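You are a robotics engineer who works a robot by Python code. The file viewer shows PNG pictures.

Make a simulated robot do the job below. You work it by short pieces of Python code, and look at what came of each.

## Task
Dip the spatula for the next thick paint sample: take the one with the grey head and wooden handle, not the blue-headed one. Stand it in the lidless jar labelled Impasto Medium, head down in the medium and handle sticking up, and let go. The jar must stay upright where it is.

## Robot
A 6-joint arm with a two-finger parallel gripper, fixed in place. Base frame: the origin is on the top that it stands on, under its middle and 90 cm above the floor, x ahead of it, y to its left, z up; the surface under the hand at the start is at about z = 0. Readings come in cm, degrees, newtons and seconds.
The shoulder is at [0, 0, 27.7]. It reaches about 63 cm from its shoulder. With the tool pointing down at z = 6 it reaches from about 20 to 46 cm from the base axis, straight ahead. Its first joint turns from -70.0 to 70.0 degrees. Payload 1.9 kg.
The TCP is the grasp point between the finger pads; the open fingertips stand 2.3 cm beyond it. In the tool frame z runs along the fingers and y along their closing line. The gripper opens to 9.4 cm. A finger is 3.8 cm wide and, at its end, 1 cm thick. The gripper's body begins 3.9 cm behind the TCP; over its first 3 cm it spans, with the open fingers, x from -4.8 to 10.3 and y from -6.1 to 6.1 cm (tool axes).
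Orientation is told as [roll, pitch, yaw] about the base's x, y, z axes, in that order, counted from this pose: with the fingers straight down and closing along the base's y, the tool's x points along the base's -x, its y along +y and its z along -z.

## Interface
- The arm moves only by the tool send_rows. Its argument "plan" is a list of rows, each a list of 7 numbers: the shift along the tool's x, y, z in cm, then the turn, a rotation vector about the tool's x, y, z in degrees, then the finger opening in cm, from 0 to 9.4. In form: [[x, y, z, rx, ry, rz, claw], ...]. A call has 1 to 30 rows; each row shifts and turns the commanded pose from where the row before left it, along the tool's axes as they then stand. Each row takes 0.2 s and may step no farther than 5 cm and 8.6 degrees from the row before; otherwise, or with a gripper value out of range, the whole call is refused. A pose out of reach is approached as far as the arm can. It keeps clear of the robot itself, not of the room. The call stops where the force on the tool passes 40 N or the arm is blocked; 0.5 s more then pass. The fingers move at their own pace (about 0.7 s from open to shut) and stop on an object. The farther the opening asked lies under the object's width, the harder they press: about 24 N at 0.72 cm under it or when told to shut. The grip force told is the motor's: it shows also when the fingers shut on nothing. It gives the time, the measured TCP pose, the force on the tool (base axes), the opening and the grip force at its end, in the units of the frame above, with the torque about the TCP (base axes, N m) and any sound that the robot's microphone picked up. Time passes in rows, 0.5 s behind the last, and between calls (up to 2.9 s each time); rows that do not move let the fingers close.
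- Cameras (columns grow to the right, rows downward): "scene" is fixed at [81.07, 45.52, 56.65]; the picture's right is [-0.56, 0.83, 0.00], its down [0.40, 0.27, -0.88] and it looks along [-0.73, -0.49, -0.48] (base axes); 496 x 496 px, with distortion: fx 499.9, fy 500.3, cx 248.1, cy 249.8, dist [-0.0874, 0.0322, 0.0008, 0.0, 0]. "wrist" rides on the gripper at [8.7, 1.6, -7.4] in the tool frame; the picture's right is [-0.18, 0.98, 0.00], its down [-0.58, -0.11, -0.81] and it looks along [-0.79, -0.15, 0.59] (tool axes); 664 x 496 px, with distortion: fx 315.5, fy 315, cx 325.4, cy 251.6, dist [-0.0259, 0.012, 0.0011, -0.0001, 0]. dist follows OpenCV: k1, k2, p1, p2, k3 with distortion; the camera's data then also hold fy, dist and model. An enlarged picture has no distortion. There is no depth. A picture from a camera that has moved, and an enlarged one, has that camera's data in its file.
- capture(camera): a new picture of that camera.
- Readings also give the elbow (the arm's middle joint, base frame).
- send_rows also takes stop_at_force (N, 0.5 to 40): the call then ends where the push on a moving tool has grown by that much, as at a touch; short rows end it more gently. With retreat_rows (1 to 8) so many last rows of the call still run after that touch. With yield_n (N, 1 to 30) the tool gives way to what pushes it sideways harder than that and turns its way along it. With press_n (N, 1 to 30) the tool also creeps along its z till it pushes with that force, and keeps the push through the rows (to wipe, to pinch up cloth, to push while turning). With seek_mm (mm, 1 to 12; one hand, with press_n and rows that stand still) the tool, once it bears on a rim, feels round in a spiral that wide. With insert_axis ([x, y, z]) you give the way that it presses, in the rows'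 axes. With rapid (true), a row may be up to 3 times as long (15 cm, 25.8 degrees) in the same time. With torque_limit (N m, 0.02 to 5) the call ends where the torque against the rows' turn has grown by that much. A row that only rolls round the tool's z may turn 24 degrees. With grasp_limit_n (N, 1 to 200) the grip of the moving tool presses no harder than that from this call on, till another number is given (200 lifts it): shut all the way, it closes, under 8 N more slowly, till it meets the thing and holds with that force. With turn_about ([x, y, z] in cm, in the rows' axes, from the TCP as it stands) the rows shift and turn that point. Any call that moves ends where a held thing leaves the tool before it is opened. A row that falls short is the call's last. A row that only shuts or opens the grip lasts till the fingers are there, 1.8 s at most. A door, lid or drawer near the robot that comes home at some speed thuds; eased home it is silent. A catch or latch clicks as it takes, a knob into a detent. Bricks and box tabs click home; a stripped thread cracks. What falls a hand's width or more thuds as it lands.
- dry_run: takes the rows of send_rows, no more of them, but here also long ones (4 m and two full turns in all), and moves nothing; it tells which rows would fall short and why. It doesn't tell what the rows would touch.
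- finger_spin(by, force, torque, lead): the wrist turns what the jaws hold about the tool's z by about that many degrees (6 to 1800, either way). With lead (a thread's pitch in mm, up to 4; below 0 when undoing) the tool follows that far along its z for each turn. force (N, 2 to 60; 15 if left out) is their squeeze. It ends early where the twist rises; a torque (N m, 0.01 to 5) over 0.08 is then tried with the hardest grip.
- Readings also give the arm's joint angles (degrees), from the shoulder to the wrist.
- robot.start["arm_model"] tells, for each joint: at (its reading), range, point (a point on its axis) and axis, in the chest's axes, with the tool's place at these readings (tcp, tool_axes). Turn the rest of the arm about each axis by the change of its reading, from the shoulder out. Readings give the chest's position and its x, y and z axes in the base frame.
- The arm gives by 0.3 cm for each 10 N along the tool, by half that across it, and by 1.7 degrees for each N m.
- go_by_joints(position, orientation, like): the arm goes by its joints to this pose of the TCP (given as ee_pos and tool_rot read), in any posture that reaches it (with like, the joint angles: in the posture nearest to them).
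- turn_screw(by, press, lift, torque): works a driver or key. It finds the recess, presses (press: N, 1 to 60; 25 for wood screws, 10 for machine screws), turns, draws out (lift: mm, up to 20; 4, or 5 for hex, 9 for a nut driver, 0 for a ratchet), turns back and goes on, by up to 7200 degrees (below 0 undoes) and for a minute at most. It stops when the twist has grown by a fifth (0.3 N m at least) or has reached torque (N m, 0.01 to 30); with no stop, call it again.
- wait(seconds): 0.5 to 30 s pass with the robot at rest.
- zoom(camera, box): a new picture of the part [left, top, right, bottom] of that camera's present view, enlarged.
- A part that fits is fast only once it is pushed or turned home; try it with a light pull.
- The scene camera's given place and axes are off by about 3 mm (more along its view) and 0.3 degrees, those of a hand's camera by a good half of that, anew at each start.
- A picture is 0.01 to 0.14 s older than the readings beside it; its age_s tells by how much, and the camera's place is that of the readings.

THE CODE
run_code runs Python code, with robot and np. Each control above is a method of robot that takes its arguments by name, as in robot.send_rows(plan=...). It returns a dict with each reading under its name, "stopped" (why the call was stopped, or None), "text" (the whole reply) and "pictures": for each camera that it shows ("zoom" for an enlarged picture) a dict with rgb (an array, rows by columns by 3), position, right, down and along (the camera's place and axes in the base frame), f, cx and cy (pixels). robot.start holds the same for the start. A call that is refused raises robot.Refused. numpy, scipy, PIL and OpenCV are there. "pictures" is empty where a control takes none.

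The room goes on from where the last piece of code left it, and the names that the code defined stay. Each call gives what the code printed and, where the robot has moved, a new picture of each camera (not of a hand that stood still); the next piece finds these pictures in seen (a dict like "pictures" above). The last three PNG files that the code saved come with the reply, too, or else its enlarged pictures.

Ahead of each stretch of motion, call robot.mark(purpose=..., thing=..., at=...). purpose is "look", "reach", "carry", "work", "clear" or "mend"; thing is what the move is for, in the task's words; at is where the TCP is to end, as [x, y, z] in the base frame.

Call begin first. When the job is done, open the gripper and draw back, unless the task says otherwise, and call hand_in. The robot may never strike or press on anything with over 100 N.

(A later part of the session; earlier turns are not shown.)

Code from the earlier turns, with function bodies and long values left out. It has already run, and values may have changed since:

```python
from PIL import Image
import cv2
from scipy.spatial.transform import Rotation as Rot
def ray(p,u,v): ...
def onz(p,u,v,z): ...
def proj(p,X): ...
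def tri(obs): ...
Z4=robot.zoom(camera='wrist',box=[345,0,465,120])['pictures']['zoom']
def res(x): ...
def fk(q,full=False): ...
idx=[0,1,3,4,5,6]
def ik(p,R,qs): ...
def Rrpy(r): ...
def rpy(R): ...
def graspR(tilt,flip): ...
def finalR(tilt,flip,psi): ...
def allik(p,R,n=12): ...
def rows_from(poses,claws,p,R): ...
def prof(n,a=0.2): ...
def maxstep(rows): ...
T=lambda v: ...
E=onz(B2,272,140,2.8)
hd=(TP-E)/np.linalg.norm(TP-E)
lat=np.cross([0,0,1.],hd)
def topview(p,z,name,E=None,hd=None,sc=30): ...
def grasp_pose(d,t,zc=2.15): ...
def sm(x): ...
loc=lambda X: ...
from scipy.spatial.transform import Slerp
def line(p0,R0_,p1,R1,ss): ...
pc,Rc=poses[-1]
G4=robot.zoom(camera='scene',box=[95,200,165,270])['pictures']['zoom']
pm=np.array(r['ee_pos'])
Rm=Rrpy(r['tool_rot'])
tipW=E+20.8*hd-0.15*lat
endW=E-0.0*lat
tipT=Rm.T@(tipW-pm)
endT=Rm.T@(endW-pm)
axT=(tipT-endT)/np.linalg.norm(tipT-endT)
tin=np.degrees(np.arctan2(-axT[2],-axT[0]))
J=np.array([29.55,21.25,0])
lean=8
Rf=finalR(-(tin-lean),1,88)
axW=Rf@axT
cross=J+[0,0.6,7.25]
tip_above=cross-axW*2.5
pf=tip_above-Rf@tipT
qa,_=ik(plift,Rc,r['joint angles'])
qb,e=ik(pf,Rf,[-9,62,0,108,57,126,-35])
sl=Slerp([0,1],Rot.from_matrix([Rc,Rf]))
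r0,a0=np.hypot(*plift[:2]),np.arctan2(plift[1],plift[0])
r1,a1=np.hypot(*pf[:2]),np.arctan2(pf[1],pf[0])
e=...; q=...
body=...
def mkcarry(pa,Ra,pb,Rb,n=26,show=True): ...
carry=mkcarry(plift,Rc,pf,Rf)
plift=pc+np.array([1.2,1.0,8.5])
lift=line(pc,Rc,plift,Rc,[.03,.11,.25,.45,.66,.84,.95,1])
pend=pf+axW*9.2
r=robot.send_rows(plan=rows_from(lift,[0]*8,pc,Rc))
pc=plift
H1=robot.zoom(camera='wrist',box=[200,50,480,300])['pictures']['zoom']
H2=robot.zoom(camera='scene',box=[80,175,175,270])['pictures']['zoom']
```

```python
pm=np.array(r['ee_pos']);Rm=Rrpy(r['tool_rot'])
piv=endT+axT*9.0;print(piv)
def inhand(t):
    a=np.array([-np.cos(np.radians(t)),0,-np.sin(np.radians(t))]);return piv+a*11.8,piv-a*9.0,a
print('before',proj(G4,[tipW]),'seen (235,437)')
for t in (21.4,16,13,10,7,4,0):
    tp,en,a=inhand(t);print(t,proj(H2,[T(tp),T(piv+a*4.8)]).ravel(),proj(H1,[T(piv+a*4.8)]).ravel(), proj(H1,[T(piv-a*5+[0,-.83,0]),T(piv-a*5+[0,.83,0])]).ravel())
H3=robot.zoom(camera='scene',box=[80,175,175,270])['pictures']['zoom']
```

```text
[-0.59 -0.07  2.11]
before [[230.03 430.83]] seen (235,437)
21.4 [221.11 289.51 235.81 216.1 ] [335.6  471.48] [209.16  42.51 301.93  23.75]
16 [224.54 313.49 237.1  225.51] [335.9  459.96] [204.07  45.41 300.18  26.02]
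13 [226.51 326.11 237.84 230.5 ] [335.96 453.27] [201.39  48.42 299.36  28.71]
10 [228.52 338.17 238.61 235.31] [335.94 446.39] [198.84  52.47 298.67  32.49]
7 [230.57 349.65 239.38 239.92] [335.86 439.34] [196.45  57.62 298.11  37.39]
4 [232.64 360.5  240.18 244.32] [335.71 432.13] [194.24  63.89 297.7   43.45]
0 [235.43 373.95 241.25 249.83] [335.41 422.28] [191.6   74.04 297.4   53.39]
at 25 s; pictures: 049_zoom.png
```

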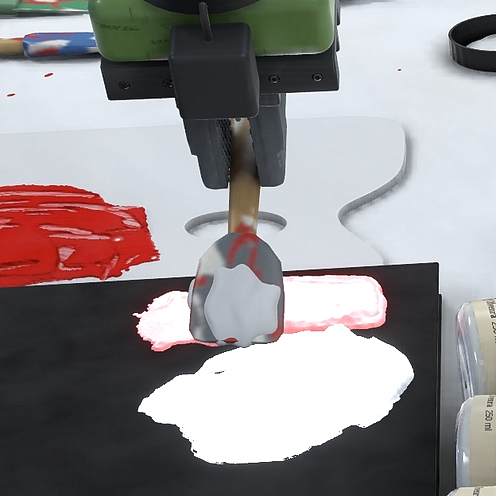

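```python
tin=10;tipT,endT,axT=inhand(tin)
Rf=finalR(-(tin-1),1,88);axW=Rf@axT
pf=J+[0,0,7.25+3.0]-Rf@tipT
qa=np.array(r['joint angles'])
def mkcarry(pa,Ra,pb,Rb,n=26,show=True):
    qa_,_=ik(pa,Ra,qa);qb_,_=ik(pb,Rb,qb);out=[];q=qa_
    for s in prof(n,0.18):
        p,R=fk(qa_+(qb_-qa_)*s)
        za=(pa+Ra@tipT)[2];zb=(pb+Rb@tipT)[2]
        p=p+[0,0,za+(zb-za)*s+4.2*np.sin(np.pi*s)-(p+R@tipT)[2]]
        out.append((p,R))
    out[-1]=(pb,Rb);return out
carry=mkcarry(pc,Rc,pf,Rf);rows=rows_from(carry,[0]*26,pc,Rc);print(maxstep(rows))
print('lowest end',min((p+R@endT)[2] for p,R in carry),'lowest tip',min((p+R@tipT)[2] for p,R in carry))
d=robot.dry_run(plan=rows)['text'];print(d)
if 'every row is in reach' in d:
    r=robot.send_rows(plan=rows);print(r['text']);pc,Rc=carry[-1]
    K1=robot.zoom(camera='scene',box=[210,190,440,420])['pictures']['zoom']
    K2=robot.zoom(camera='scene',box=[250,285,370,405])['pictures']['zoom']
```

```text
(np.float64(3.3215150362027033), np.float64(7.517050298564795))
lowest end 12.62840458231971 lowest tip 8.765519932911422
every row is in reach
time: 30.1
ee_pos: [29.7, 19.31, 22.53]
tool_rot: [178.9, 81.3, 86.6]
force: [1.1, 0.1, -0.3]
wrist_torque: [-0.02, 0.0, -0.05]
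width: 1.28
finger_force: 23.9
joint angles: [-5.5, 57.9, 0.0, 111.7, 58.3, 120.0, -30.7]
elbow: [23.0, 2.25, 39.42]
joints allow a turn about the tool's z of: [200.0, -140.0]
chest position: [0.04, 0.06, 27.73]
chest axes: [[1.0, 0.0, 0.0], [0.0, 1.0, 0.0], [0.0, 0.0, 1.0]]
at 30 s; pictures: scene, wrist, 052_zoom.png, 053_zoom.png
```

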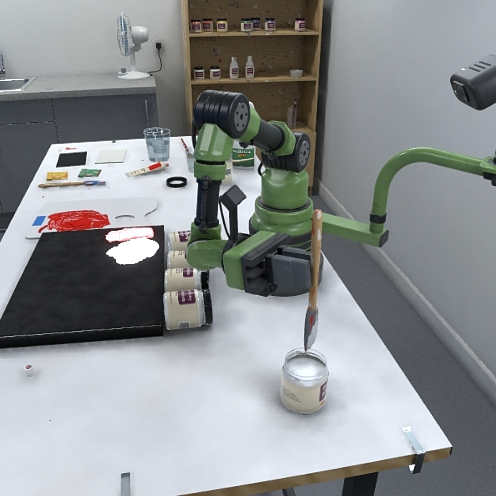

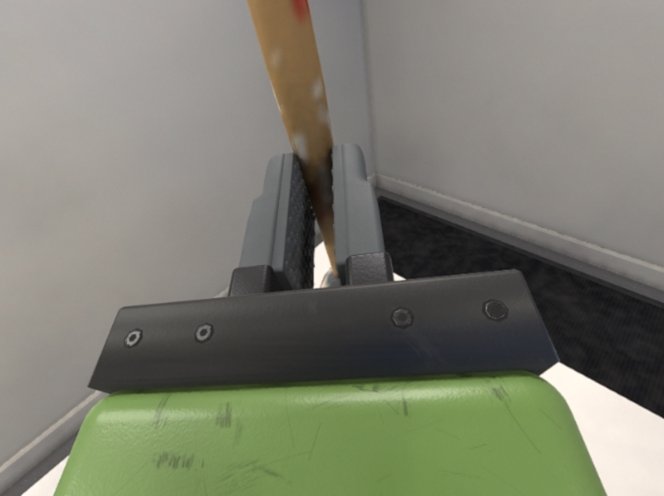

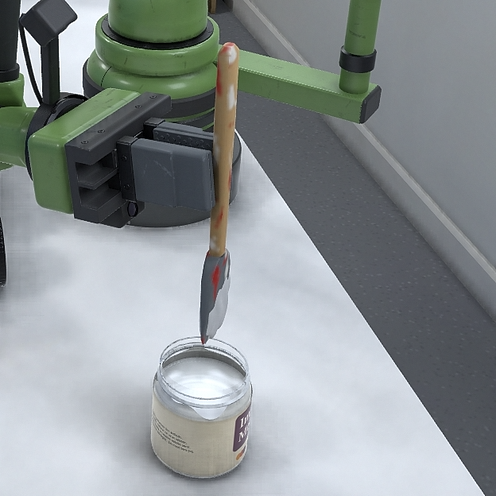

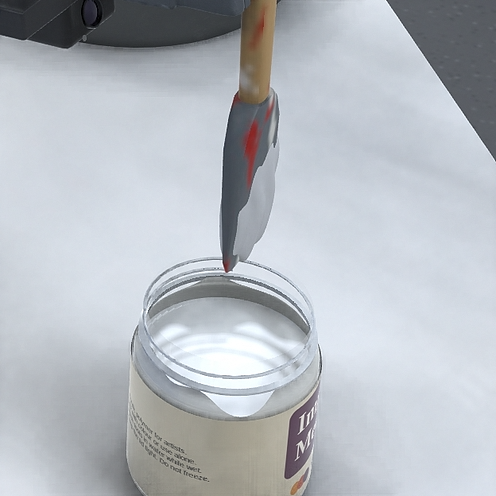

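```python
pm=np.array(r['ee_pos']);Rm=Rrpy(r['tool_rot'])
print('cmd',pc,'meas',pm,'rot err',Rot.from_matrix(Rm@Rc.T).as_rotvec(degrees=True))
def onplane(p,u,v,y=0):
    o,d=ray(p,u,v);n=Rm[:,1];return o+d*((pm+n*y-o)@n)/(d@n)
for n,(p,u,v,y) in {'end':(K1,230,46,0),'neck':(K2,255,97,0),'tip near':(K2,227,272,1.6),'tip near2':(K2,227,272,-1.6),'tip mid':(K2,238,258,0)}.items():
    X=onplane(p,u,v,y);print(n,X,Rm.T@(X-pm))
print('model',T(endT),T(tipT),Rm[:,1])
def overlay(p,name,curves,sc=2):
    im=cv2.resize(np.ascontiguousarray(p['rgb']),None,fx=sc,fy=sc,interpolation=cv2.INTER_CUBIC)
    for c,col in curves:
        uv=((proj(p,np.array(c))+.5)*sc).astype(np.int32);cv2.polylines(im,[uv],False,col,1,cv2.LINE_AA)
    Image.fromarray(im).save(name)
circ=lambda c,rr,z:[[c[0]+rr*np.cos(a),c[1]+rr*np.sin(a),z] for a in np.linspace(0,2*np.pi,60)]
cur=[(circ(J,3.14,7.25),(255,0,0)),(circ(J,3.4,0.2),(255,0,0)),([J,J+[0,0,32]],(0,0,255)),([T(endT),T(tipT)],(0,200,0)),([T(tipT+[0,-1.7,0]),T(tipT+[0,1.7,0])],(0,200,0))]
for sgn in (1,-1): cur.append(([T([1.9,sgn*1.64,0]),T([1.9,sgn*1.64,2.3]),T([-1.9,sgn*1.64,2.3]),T([-1.9,sgn*1.64,0])],(255,255,0)))
overlay(K1,'o1.png',cur);overlay(K2,'o2.png',cur);overlay(Z4,'o3.png',cur[:2],1)
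```

```text
cmd [29.56 19.28 22.3 ] meas [29.7  19.31 22.53] rot err [-0.31 -0.15 -0.31]
end [29.76 21.5  31.58] [ 8.62 -0.    3.54]
neck [29.81 21.72 17.11] [-5.72  0.    1.57]
tip near [31.44 21.92 10.87] [-11.94   1.6    0.89]
tip near2 [28.18 20.38  7.86] [-14.65  -1.6   -1.22]
tip mid [29.83 21.54 10.18] [-12.54   0.     0.34]
model [29.7  21.69 31.26] [29.74 21.21 10.47] [ 1.   -0.04  0.  ]
at 30 s; pictures: o1.png, o2.png, o3.png
```

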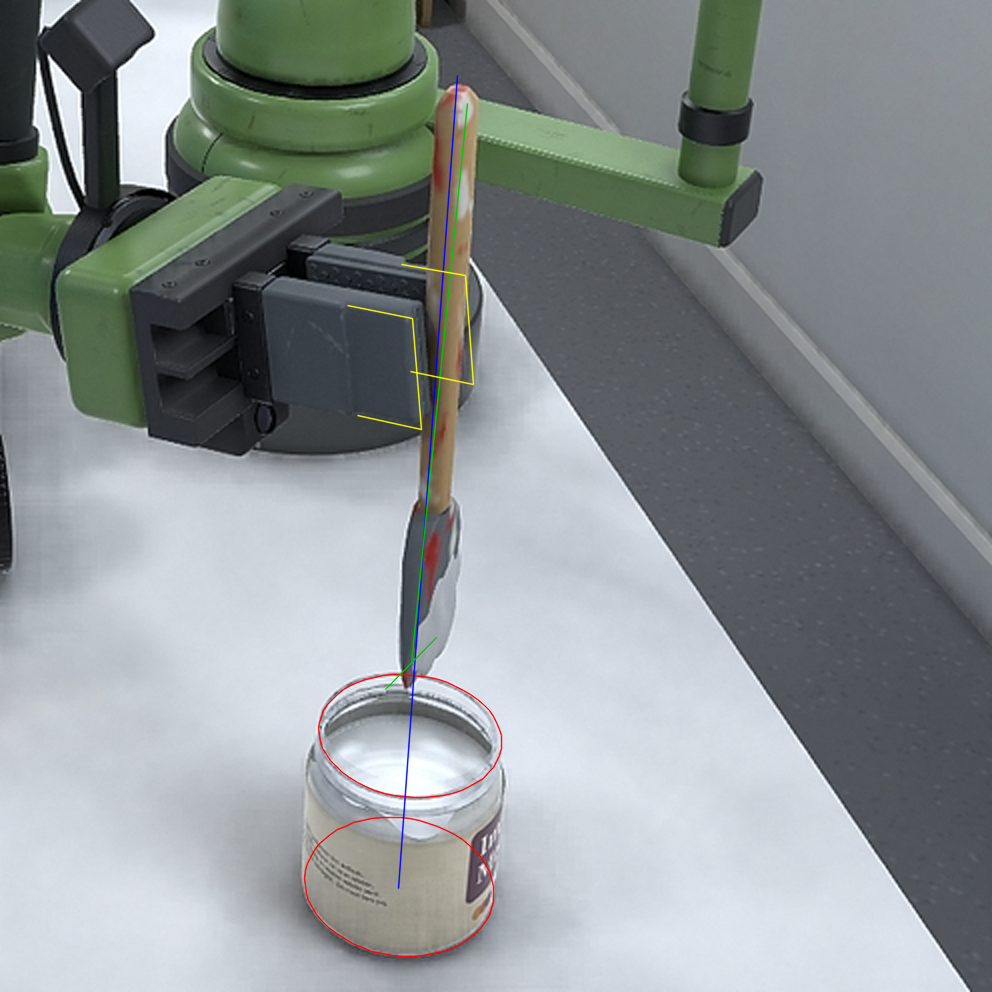

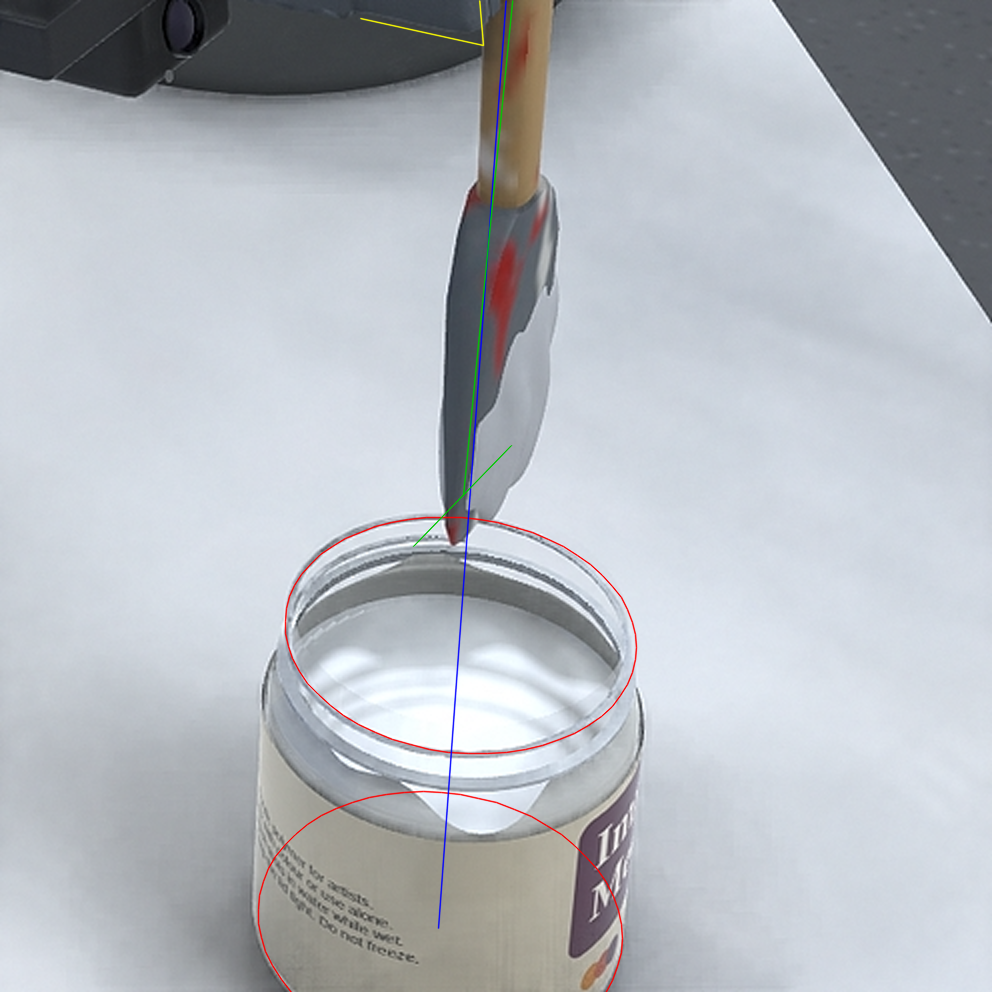

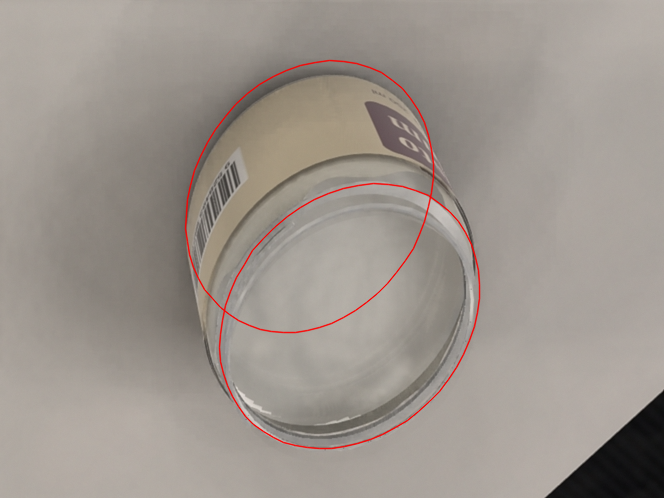

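```python
st=np.array([.3]+[.5]*16+[.4,.3,.2,.15,.1,.1]);dz=np.cumsum(st);print(dz[-1])
poses=[(pc+np.array([-0.05,-0.35,0])*min(1,(i+1)/4)+[0,0,-d],Rc) for i,d in enumerate(dz)]
rows=rows_from(poses,[0]*len(poses),pc,Rc)
d=robot.dry_run(plan=rows)['text'];print(d)
if 'every row is in reach' in d:
    robot.mark(purpose='carry',thing='grey-headed spatula into the Impasto Medium jar',at=[float(v) for v in poses[-1][0]])
    r=robot.send_rows(plan=rows,stop_at_force=2.5);print(r['text'],r['stopped'])
    pc=poses[-1][0] if r['stopped'] is None else np.array(r['ee_pos'])
    L1=robot.zoom(camera='scene',box=[170,220,380,430])['pictures']['zoom']
    L2=robot.zoom(camera='scene',box=[245,300,365,420])['pictures']['zoom']
```

```text
9.55
every row is in reach
time: 35.0
ee_pos: [29.67, 19.05, 12.92]
tool_rot: [179.1, 81.3, 86.9]
force: [0.0, -0.2, -1.2]
wrist_torque: [0.0, 0.0, 0.03]
width: 1.29
finger_force: 24.0
joint angles: [-4.9, 78.5, 0.0, 98.9, 55.5, 122.0, -39.6]
elbow: [25.82, 2.14, 30.26]
joints allow a turn about the tool's z of: [210.0, -130.0]
chest position: [0.04, 0.06, 27.73]
chest axes: [[1.0, 0.0, 0.0], [0.0, 1.0, 0.0], [0.0, 0.0, 1.0]] None
at 35 s; pictures: scene, wrist, 057_zoom.png, 058_zoom.png
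```

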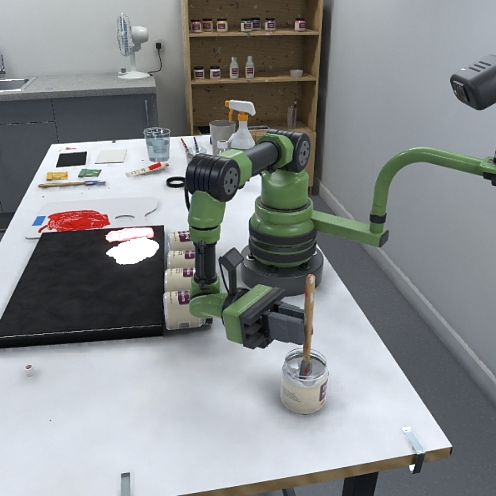

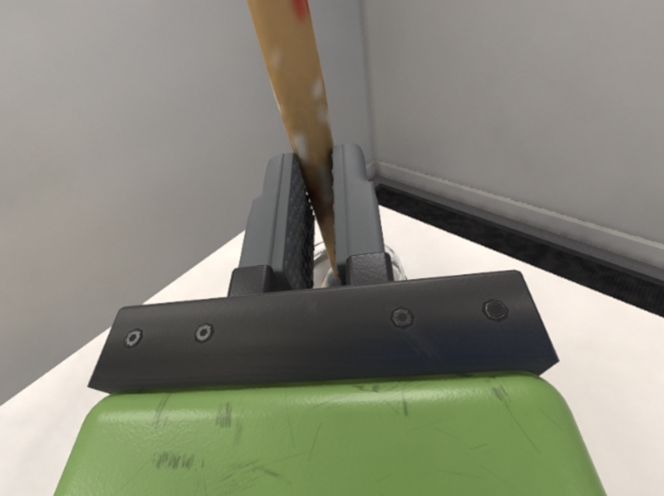

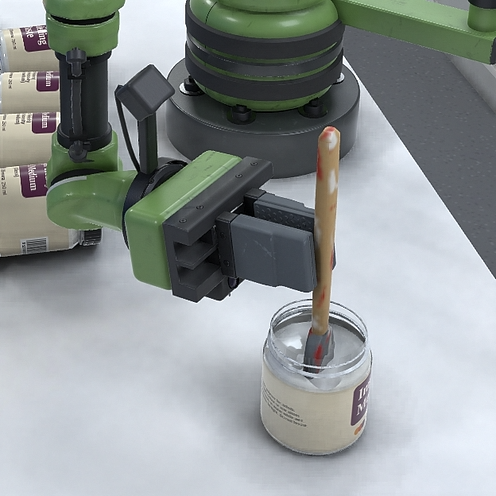

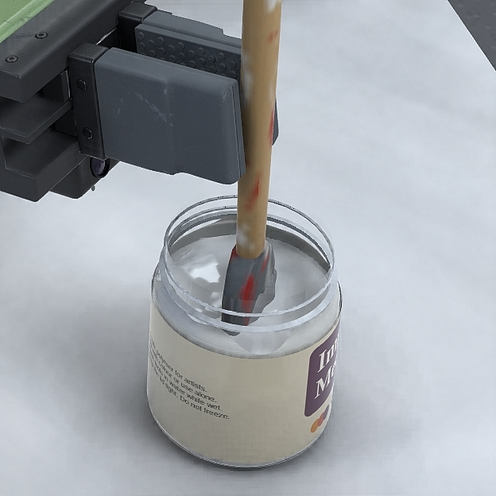

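```python
p1=pc+[0,0,-0.12];p2=pc+[0,0,-0.22]
robot.mark(purpose='clear',thing='spatula standing in the Impasto Medium jar',at=[float(v) for v in p2+[0,-10,9]])
r=robot.send_rows(plan=rows_from([(p1,Rc),(p2,Rc),(p2,Rc),(p2,Rc),(p2,Rc),(p2,Rc)],[0,0,1.6,2.6,4.5,7],pc,Rc));print(r['text']);pc=p2
M1=robot.zoom(camera='scene',box=[190,220,400,430])['pictures']['zoom']
```

```text
time: 37.2
ee_pos: [29.63, 19.01, 12.54]
tool_rot: [179.6, 81.2, 87.2]
force: [-0.6, 0.4, 0.2]
mean force: [0.18, 0.07, -0.02]
wrist_torque: [0.0, 0.01, 0.01]
width: 6.97
finger_force: 0.0
joint angles: [-4.9, 79.1, 0.0, 98.4, 55.5, 122.0, -39.6]
elbow: [25.71, 2.0, 30.27]
joints allow a turn about the tool's z of: [210.0, -130.0]
chest position: [0.04, 0.06, 27.73]
chest axes: [[1.0, 0.0, 0.0], [0.0, 1.0, 0.0], [0.0, 0.0, 1.0]]
at 37 s; pictures: scene, wrist, 061_zoom.png
```

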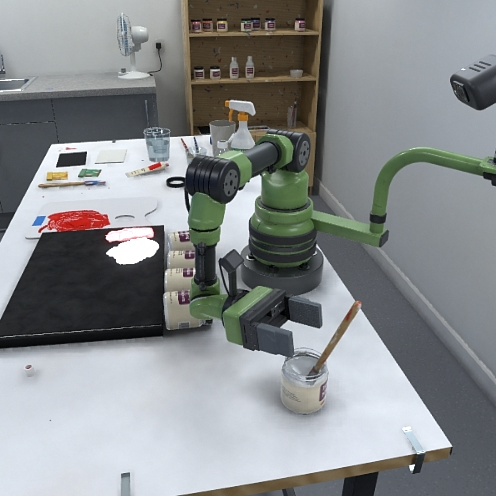

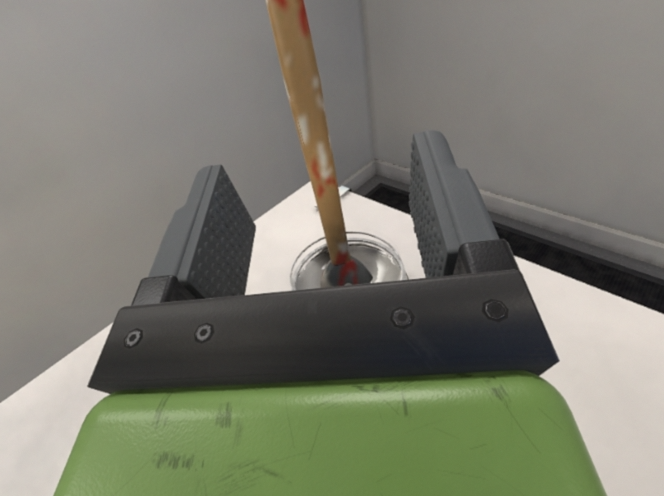

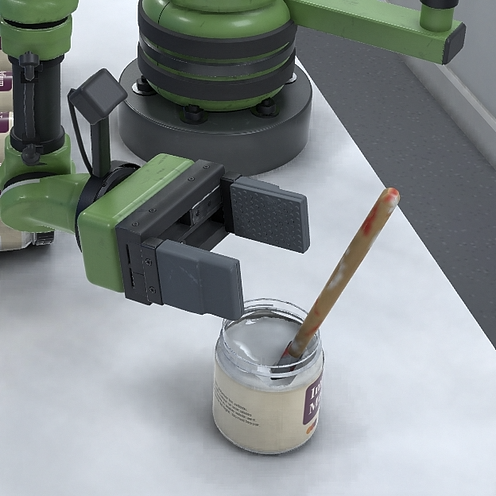

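```python
W3=seen['wrist']
poses=line(pc,Rc,pc+np.array([0,-8,10.]),Rc,prof(8,0.35))
rows=rows_from(poses,[8,9.4]+[9.4]*6,pc,Rc)
d=robot.dry_run(plan=rows)['text'];print(d)
if 'every row is in reach' in d:
    robot.mark(purpose='clear',thing='spatula standing in the Impasto Medium jar',at=[float(v) for v in poses[-1][0]])
    r=robot.send_rows(plan=rows);print(r['text']);pc=poses[-1][0]
N1=robot.zoom(camera='scene',box=[190,220,400,430])['pictures']['zoom']
N2=robot.zoom(camera='scene',box=[260,335,350,425])['pictures']['zoom']
N3=robot.zoom(camera='scene',box=[20,100,270,350])['pictures']['zoom']
def plane(p,a,b):
    n=np.cross(ray(p,*a)[1],ray(p,*b)[1]);return n/np.linalg.norm(n)
dv=np.cross(plane(M1,(391,196),(298,346)),plane(W3,(288,10),(338,250)));dv/=np.linalg.norm(dv)*np.sign(dv[2]);print('axis',dv,np.degrees(np.arccos(dv[2])))
n=plane(W3,(288,10),(338,250));o,dd=ray(M1,391,194);X=o+dd*((W3['position']-o)@n)/(dd@n);print('end',X,'tip',X-dv*21)
```

```text
every row is in reach
time: 41.1
ee_pos: [29.6, 10.87, 22.52]
tool_rot: [180.0, 81.3, 87.6]
force: [-0.4, -0.5, -0.1]
wrist_torque: [-0.02, 0.0, -0.01]
width: 9.39
finger_force: 0.1
joint angles: [10.9, 57.6, 0.0, 110.9, 39.5, 124.9, -32.2]
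elbow: [22.47, -4.42, 39.39]
joints allow a turn about the tool's z of: [200.0, -140.0]
chest position: [0.04, 0.06, 27.73]
chest axes: [[1.0, 0.0, 0.0], [0.0, 1.0, 0.0], [0.0, 0.0, 1.0]]
axis [-0.03  0.34  0.94] 19.662444815757212
end [29.11 27.65 19.91] tip [29.7  20.61  0.13]
at 41 s; pictures: scene, wrist, 065_zoom.png, 066_zoom.png, 067_zoom.png
```

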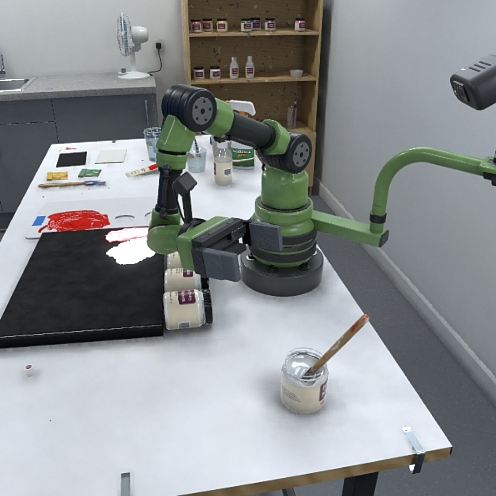

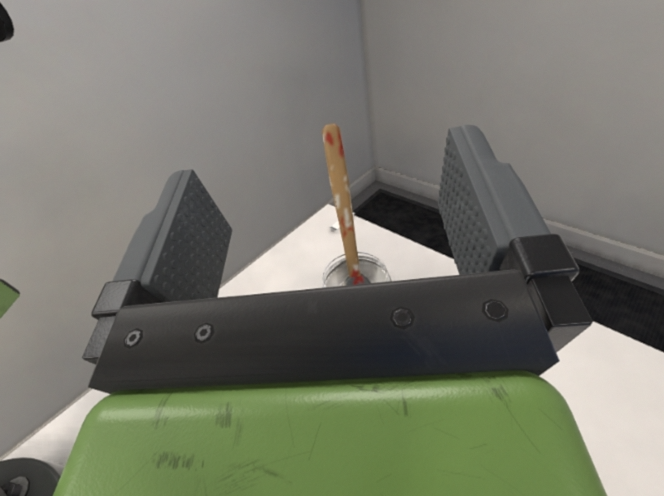

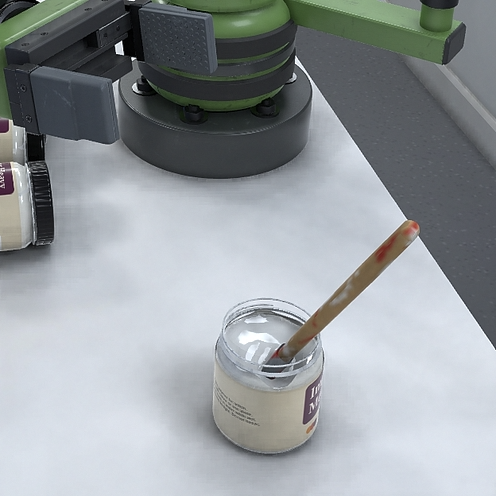

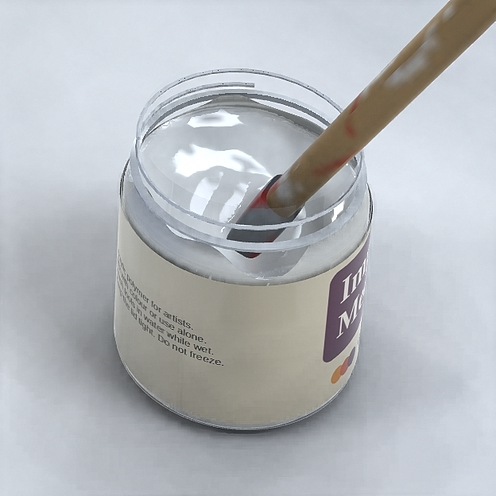

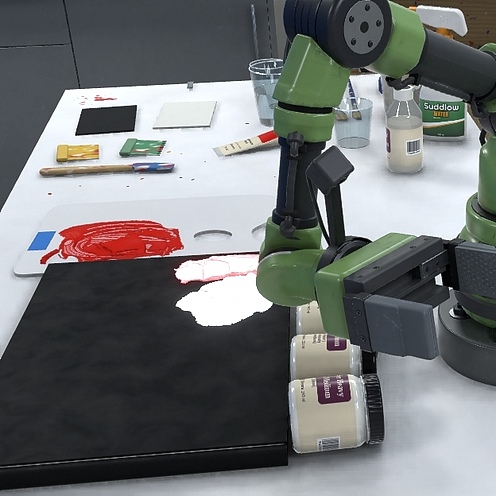

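```python
W4=seen['wrist']
X,e=tri([(N1,412,228),(W4,331,128)]);Y,e2=tri([(N1,282,354),(W4,354,272)]);dv=(X-Y)/np.linalg.norm(X-Y)
print(X,Y,e,e2,np.degrees(np.arccos(dv[2])),'tip',X-dv*20.8)
r=robot.wait(seconds=3);print(r['text'])
O1=robot.zoom(camera='scene',box=[190,220,400,430])['pictures']['zoom']
O2=robot.zoom(camera='wrist',box=[260,110,440,300])['pictures']['zoom']
```

```text
[29.58 29.24 18.55] [29.92 22.53  6.57] [np.float64(0.012398725331497275), np.float64(0.012398725331502212)] [np.float64(0.3530431521197732), np.float64(0.353043152119775)] 29.279540551072934 tip [30.09 19.08  0.41]
time: 44.1
ee_pos: [29.6, 10.88, 22.52]
tool_rot: [179.5, 81.2, 87.3]
force: [-0.3, -0.7, 0.6]
mean force: [0.0, 0.0, -0.06]
wrist_torque: [0.0, -0.02, 0.01]
width: 9.39
finger_force: 0.1
joint angles: [10.9, 57.6, 0.0, 110.9, 39.5, 124.9, -32.3]
elbow: [22.47, -4.42, 39.39]
chest position: [0.04, 0.06, 27.73]
chest axes: [[1.0, 0.0, 0.0], [0.0, 1.0, 0.0], [0.0, 0.0, 1.0]]
at 44 s; pictures: scene, wrist, 070_zoom.png, 071_zoom.png
```

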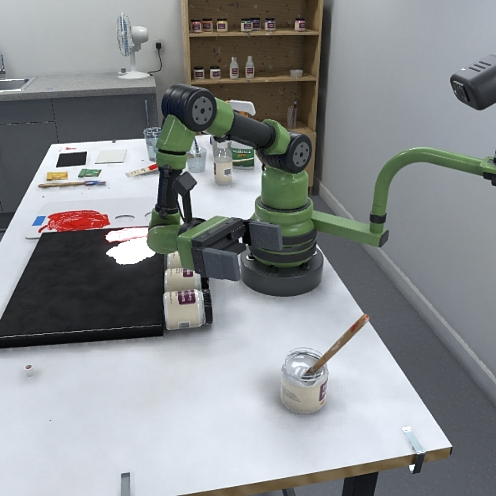

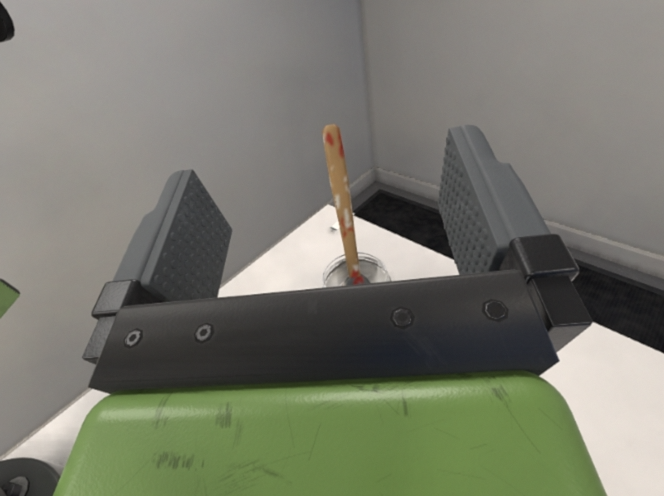

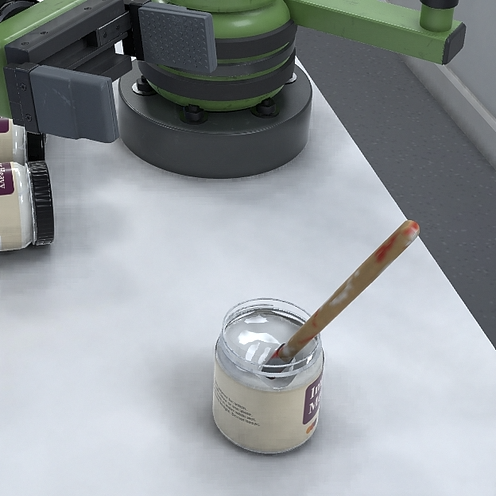

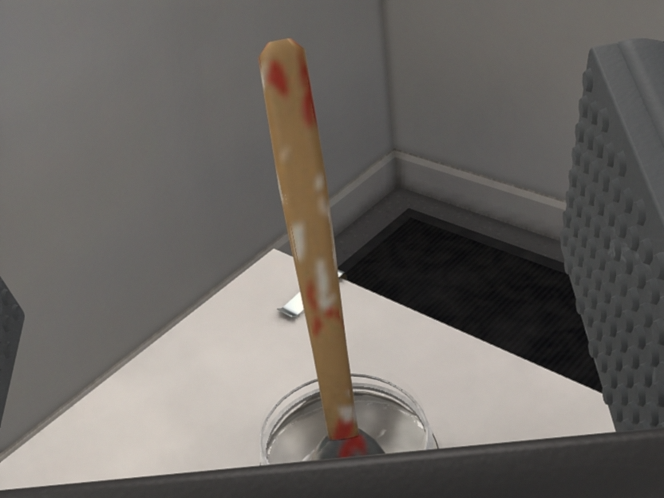

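Request:
hand_in()

```text
Handed in.
```

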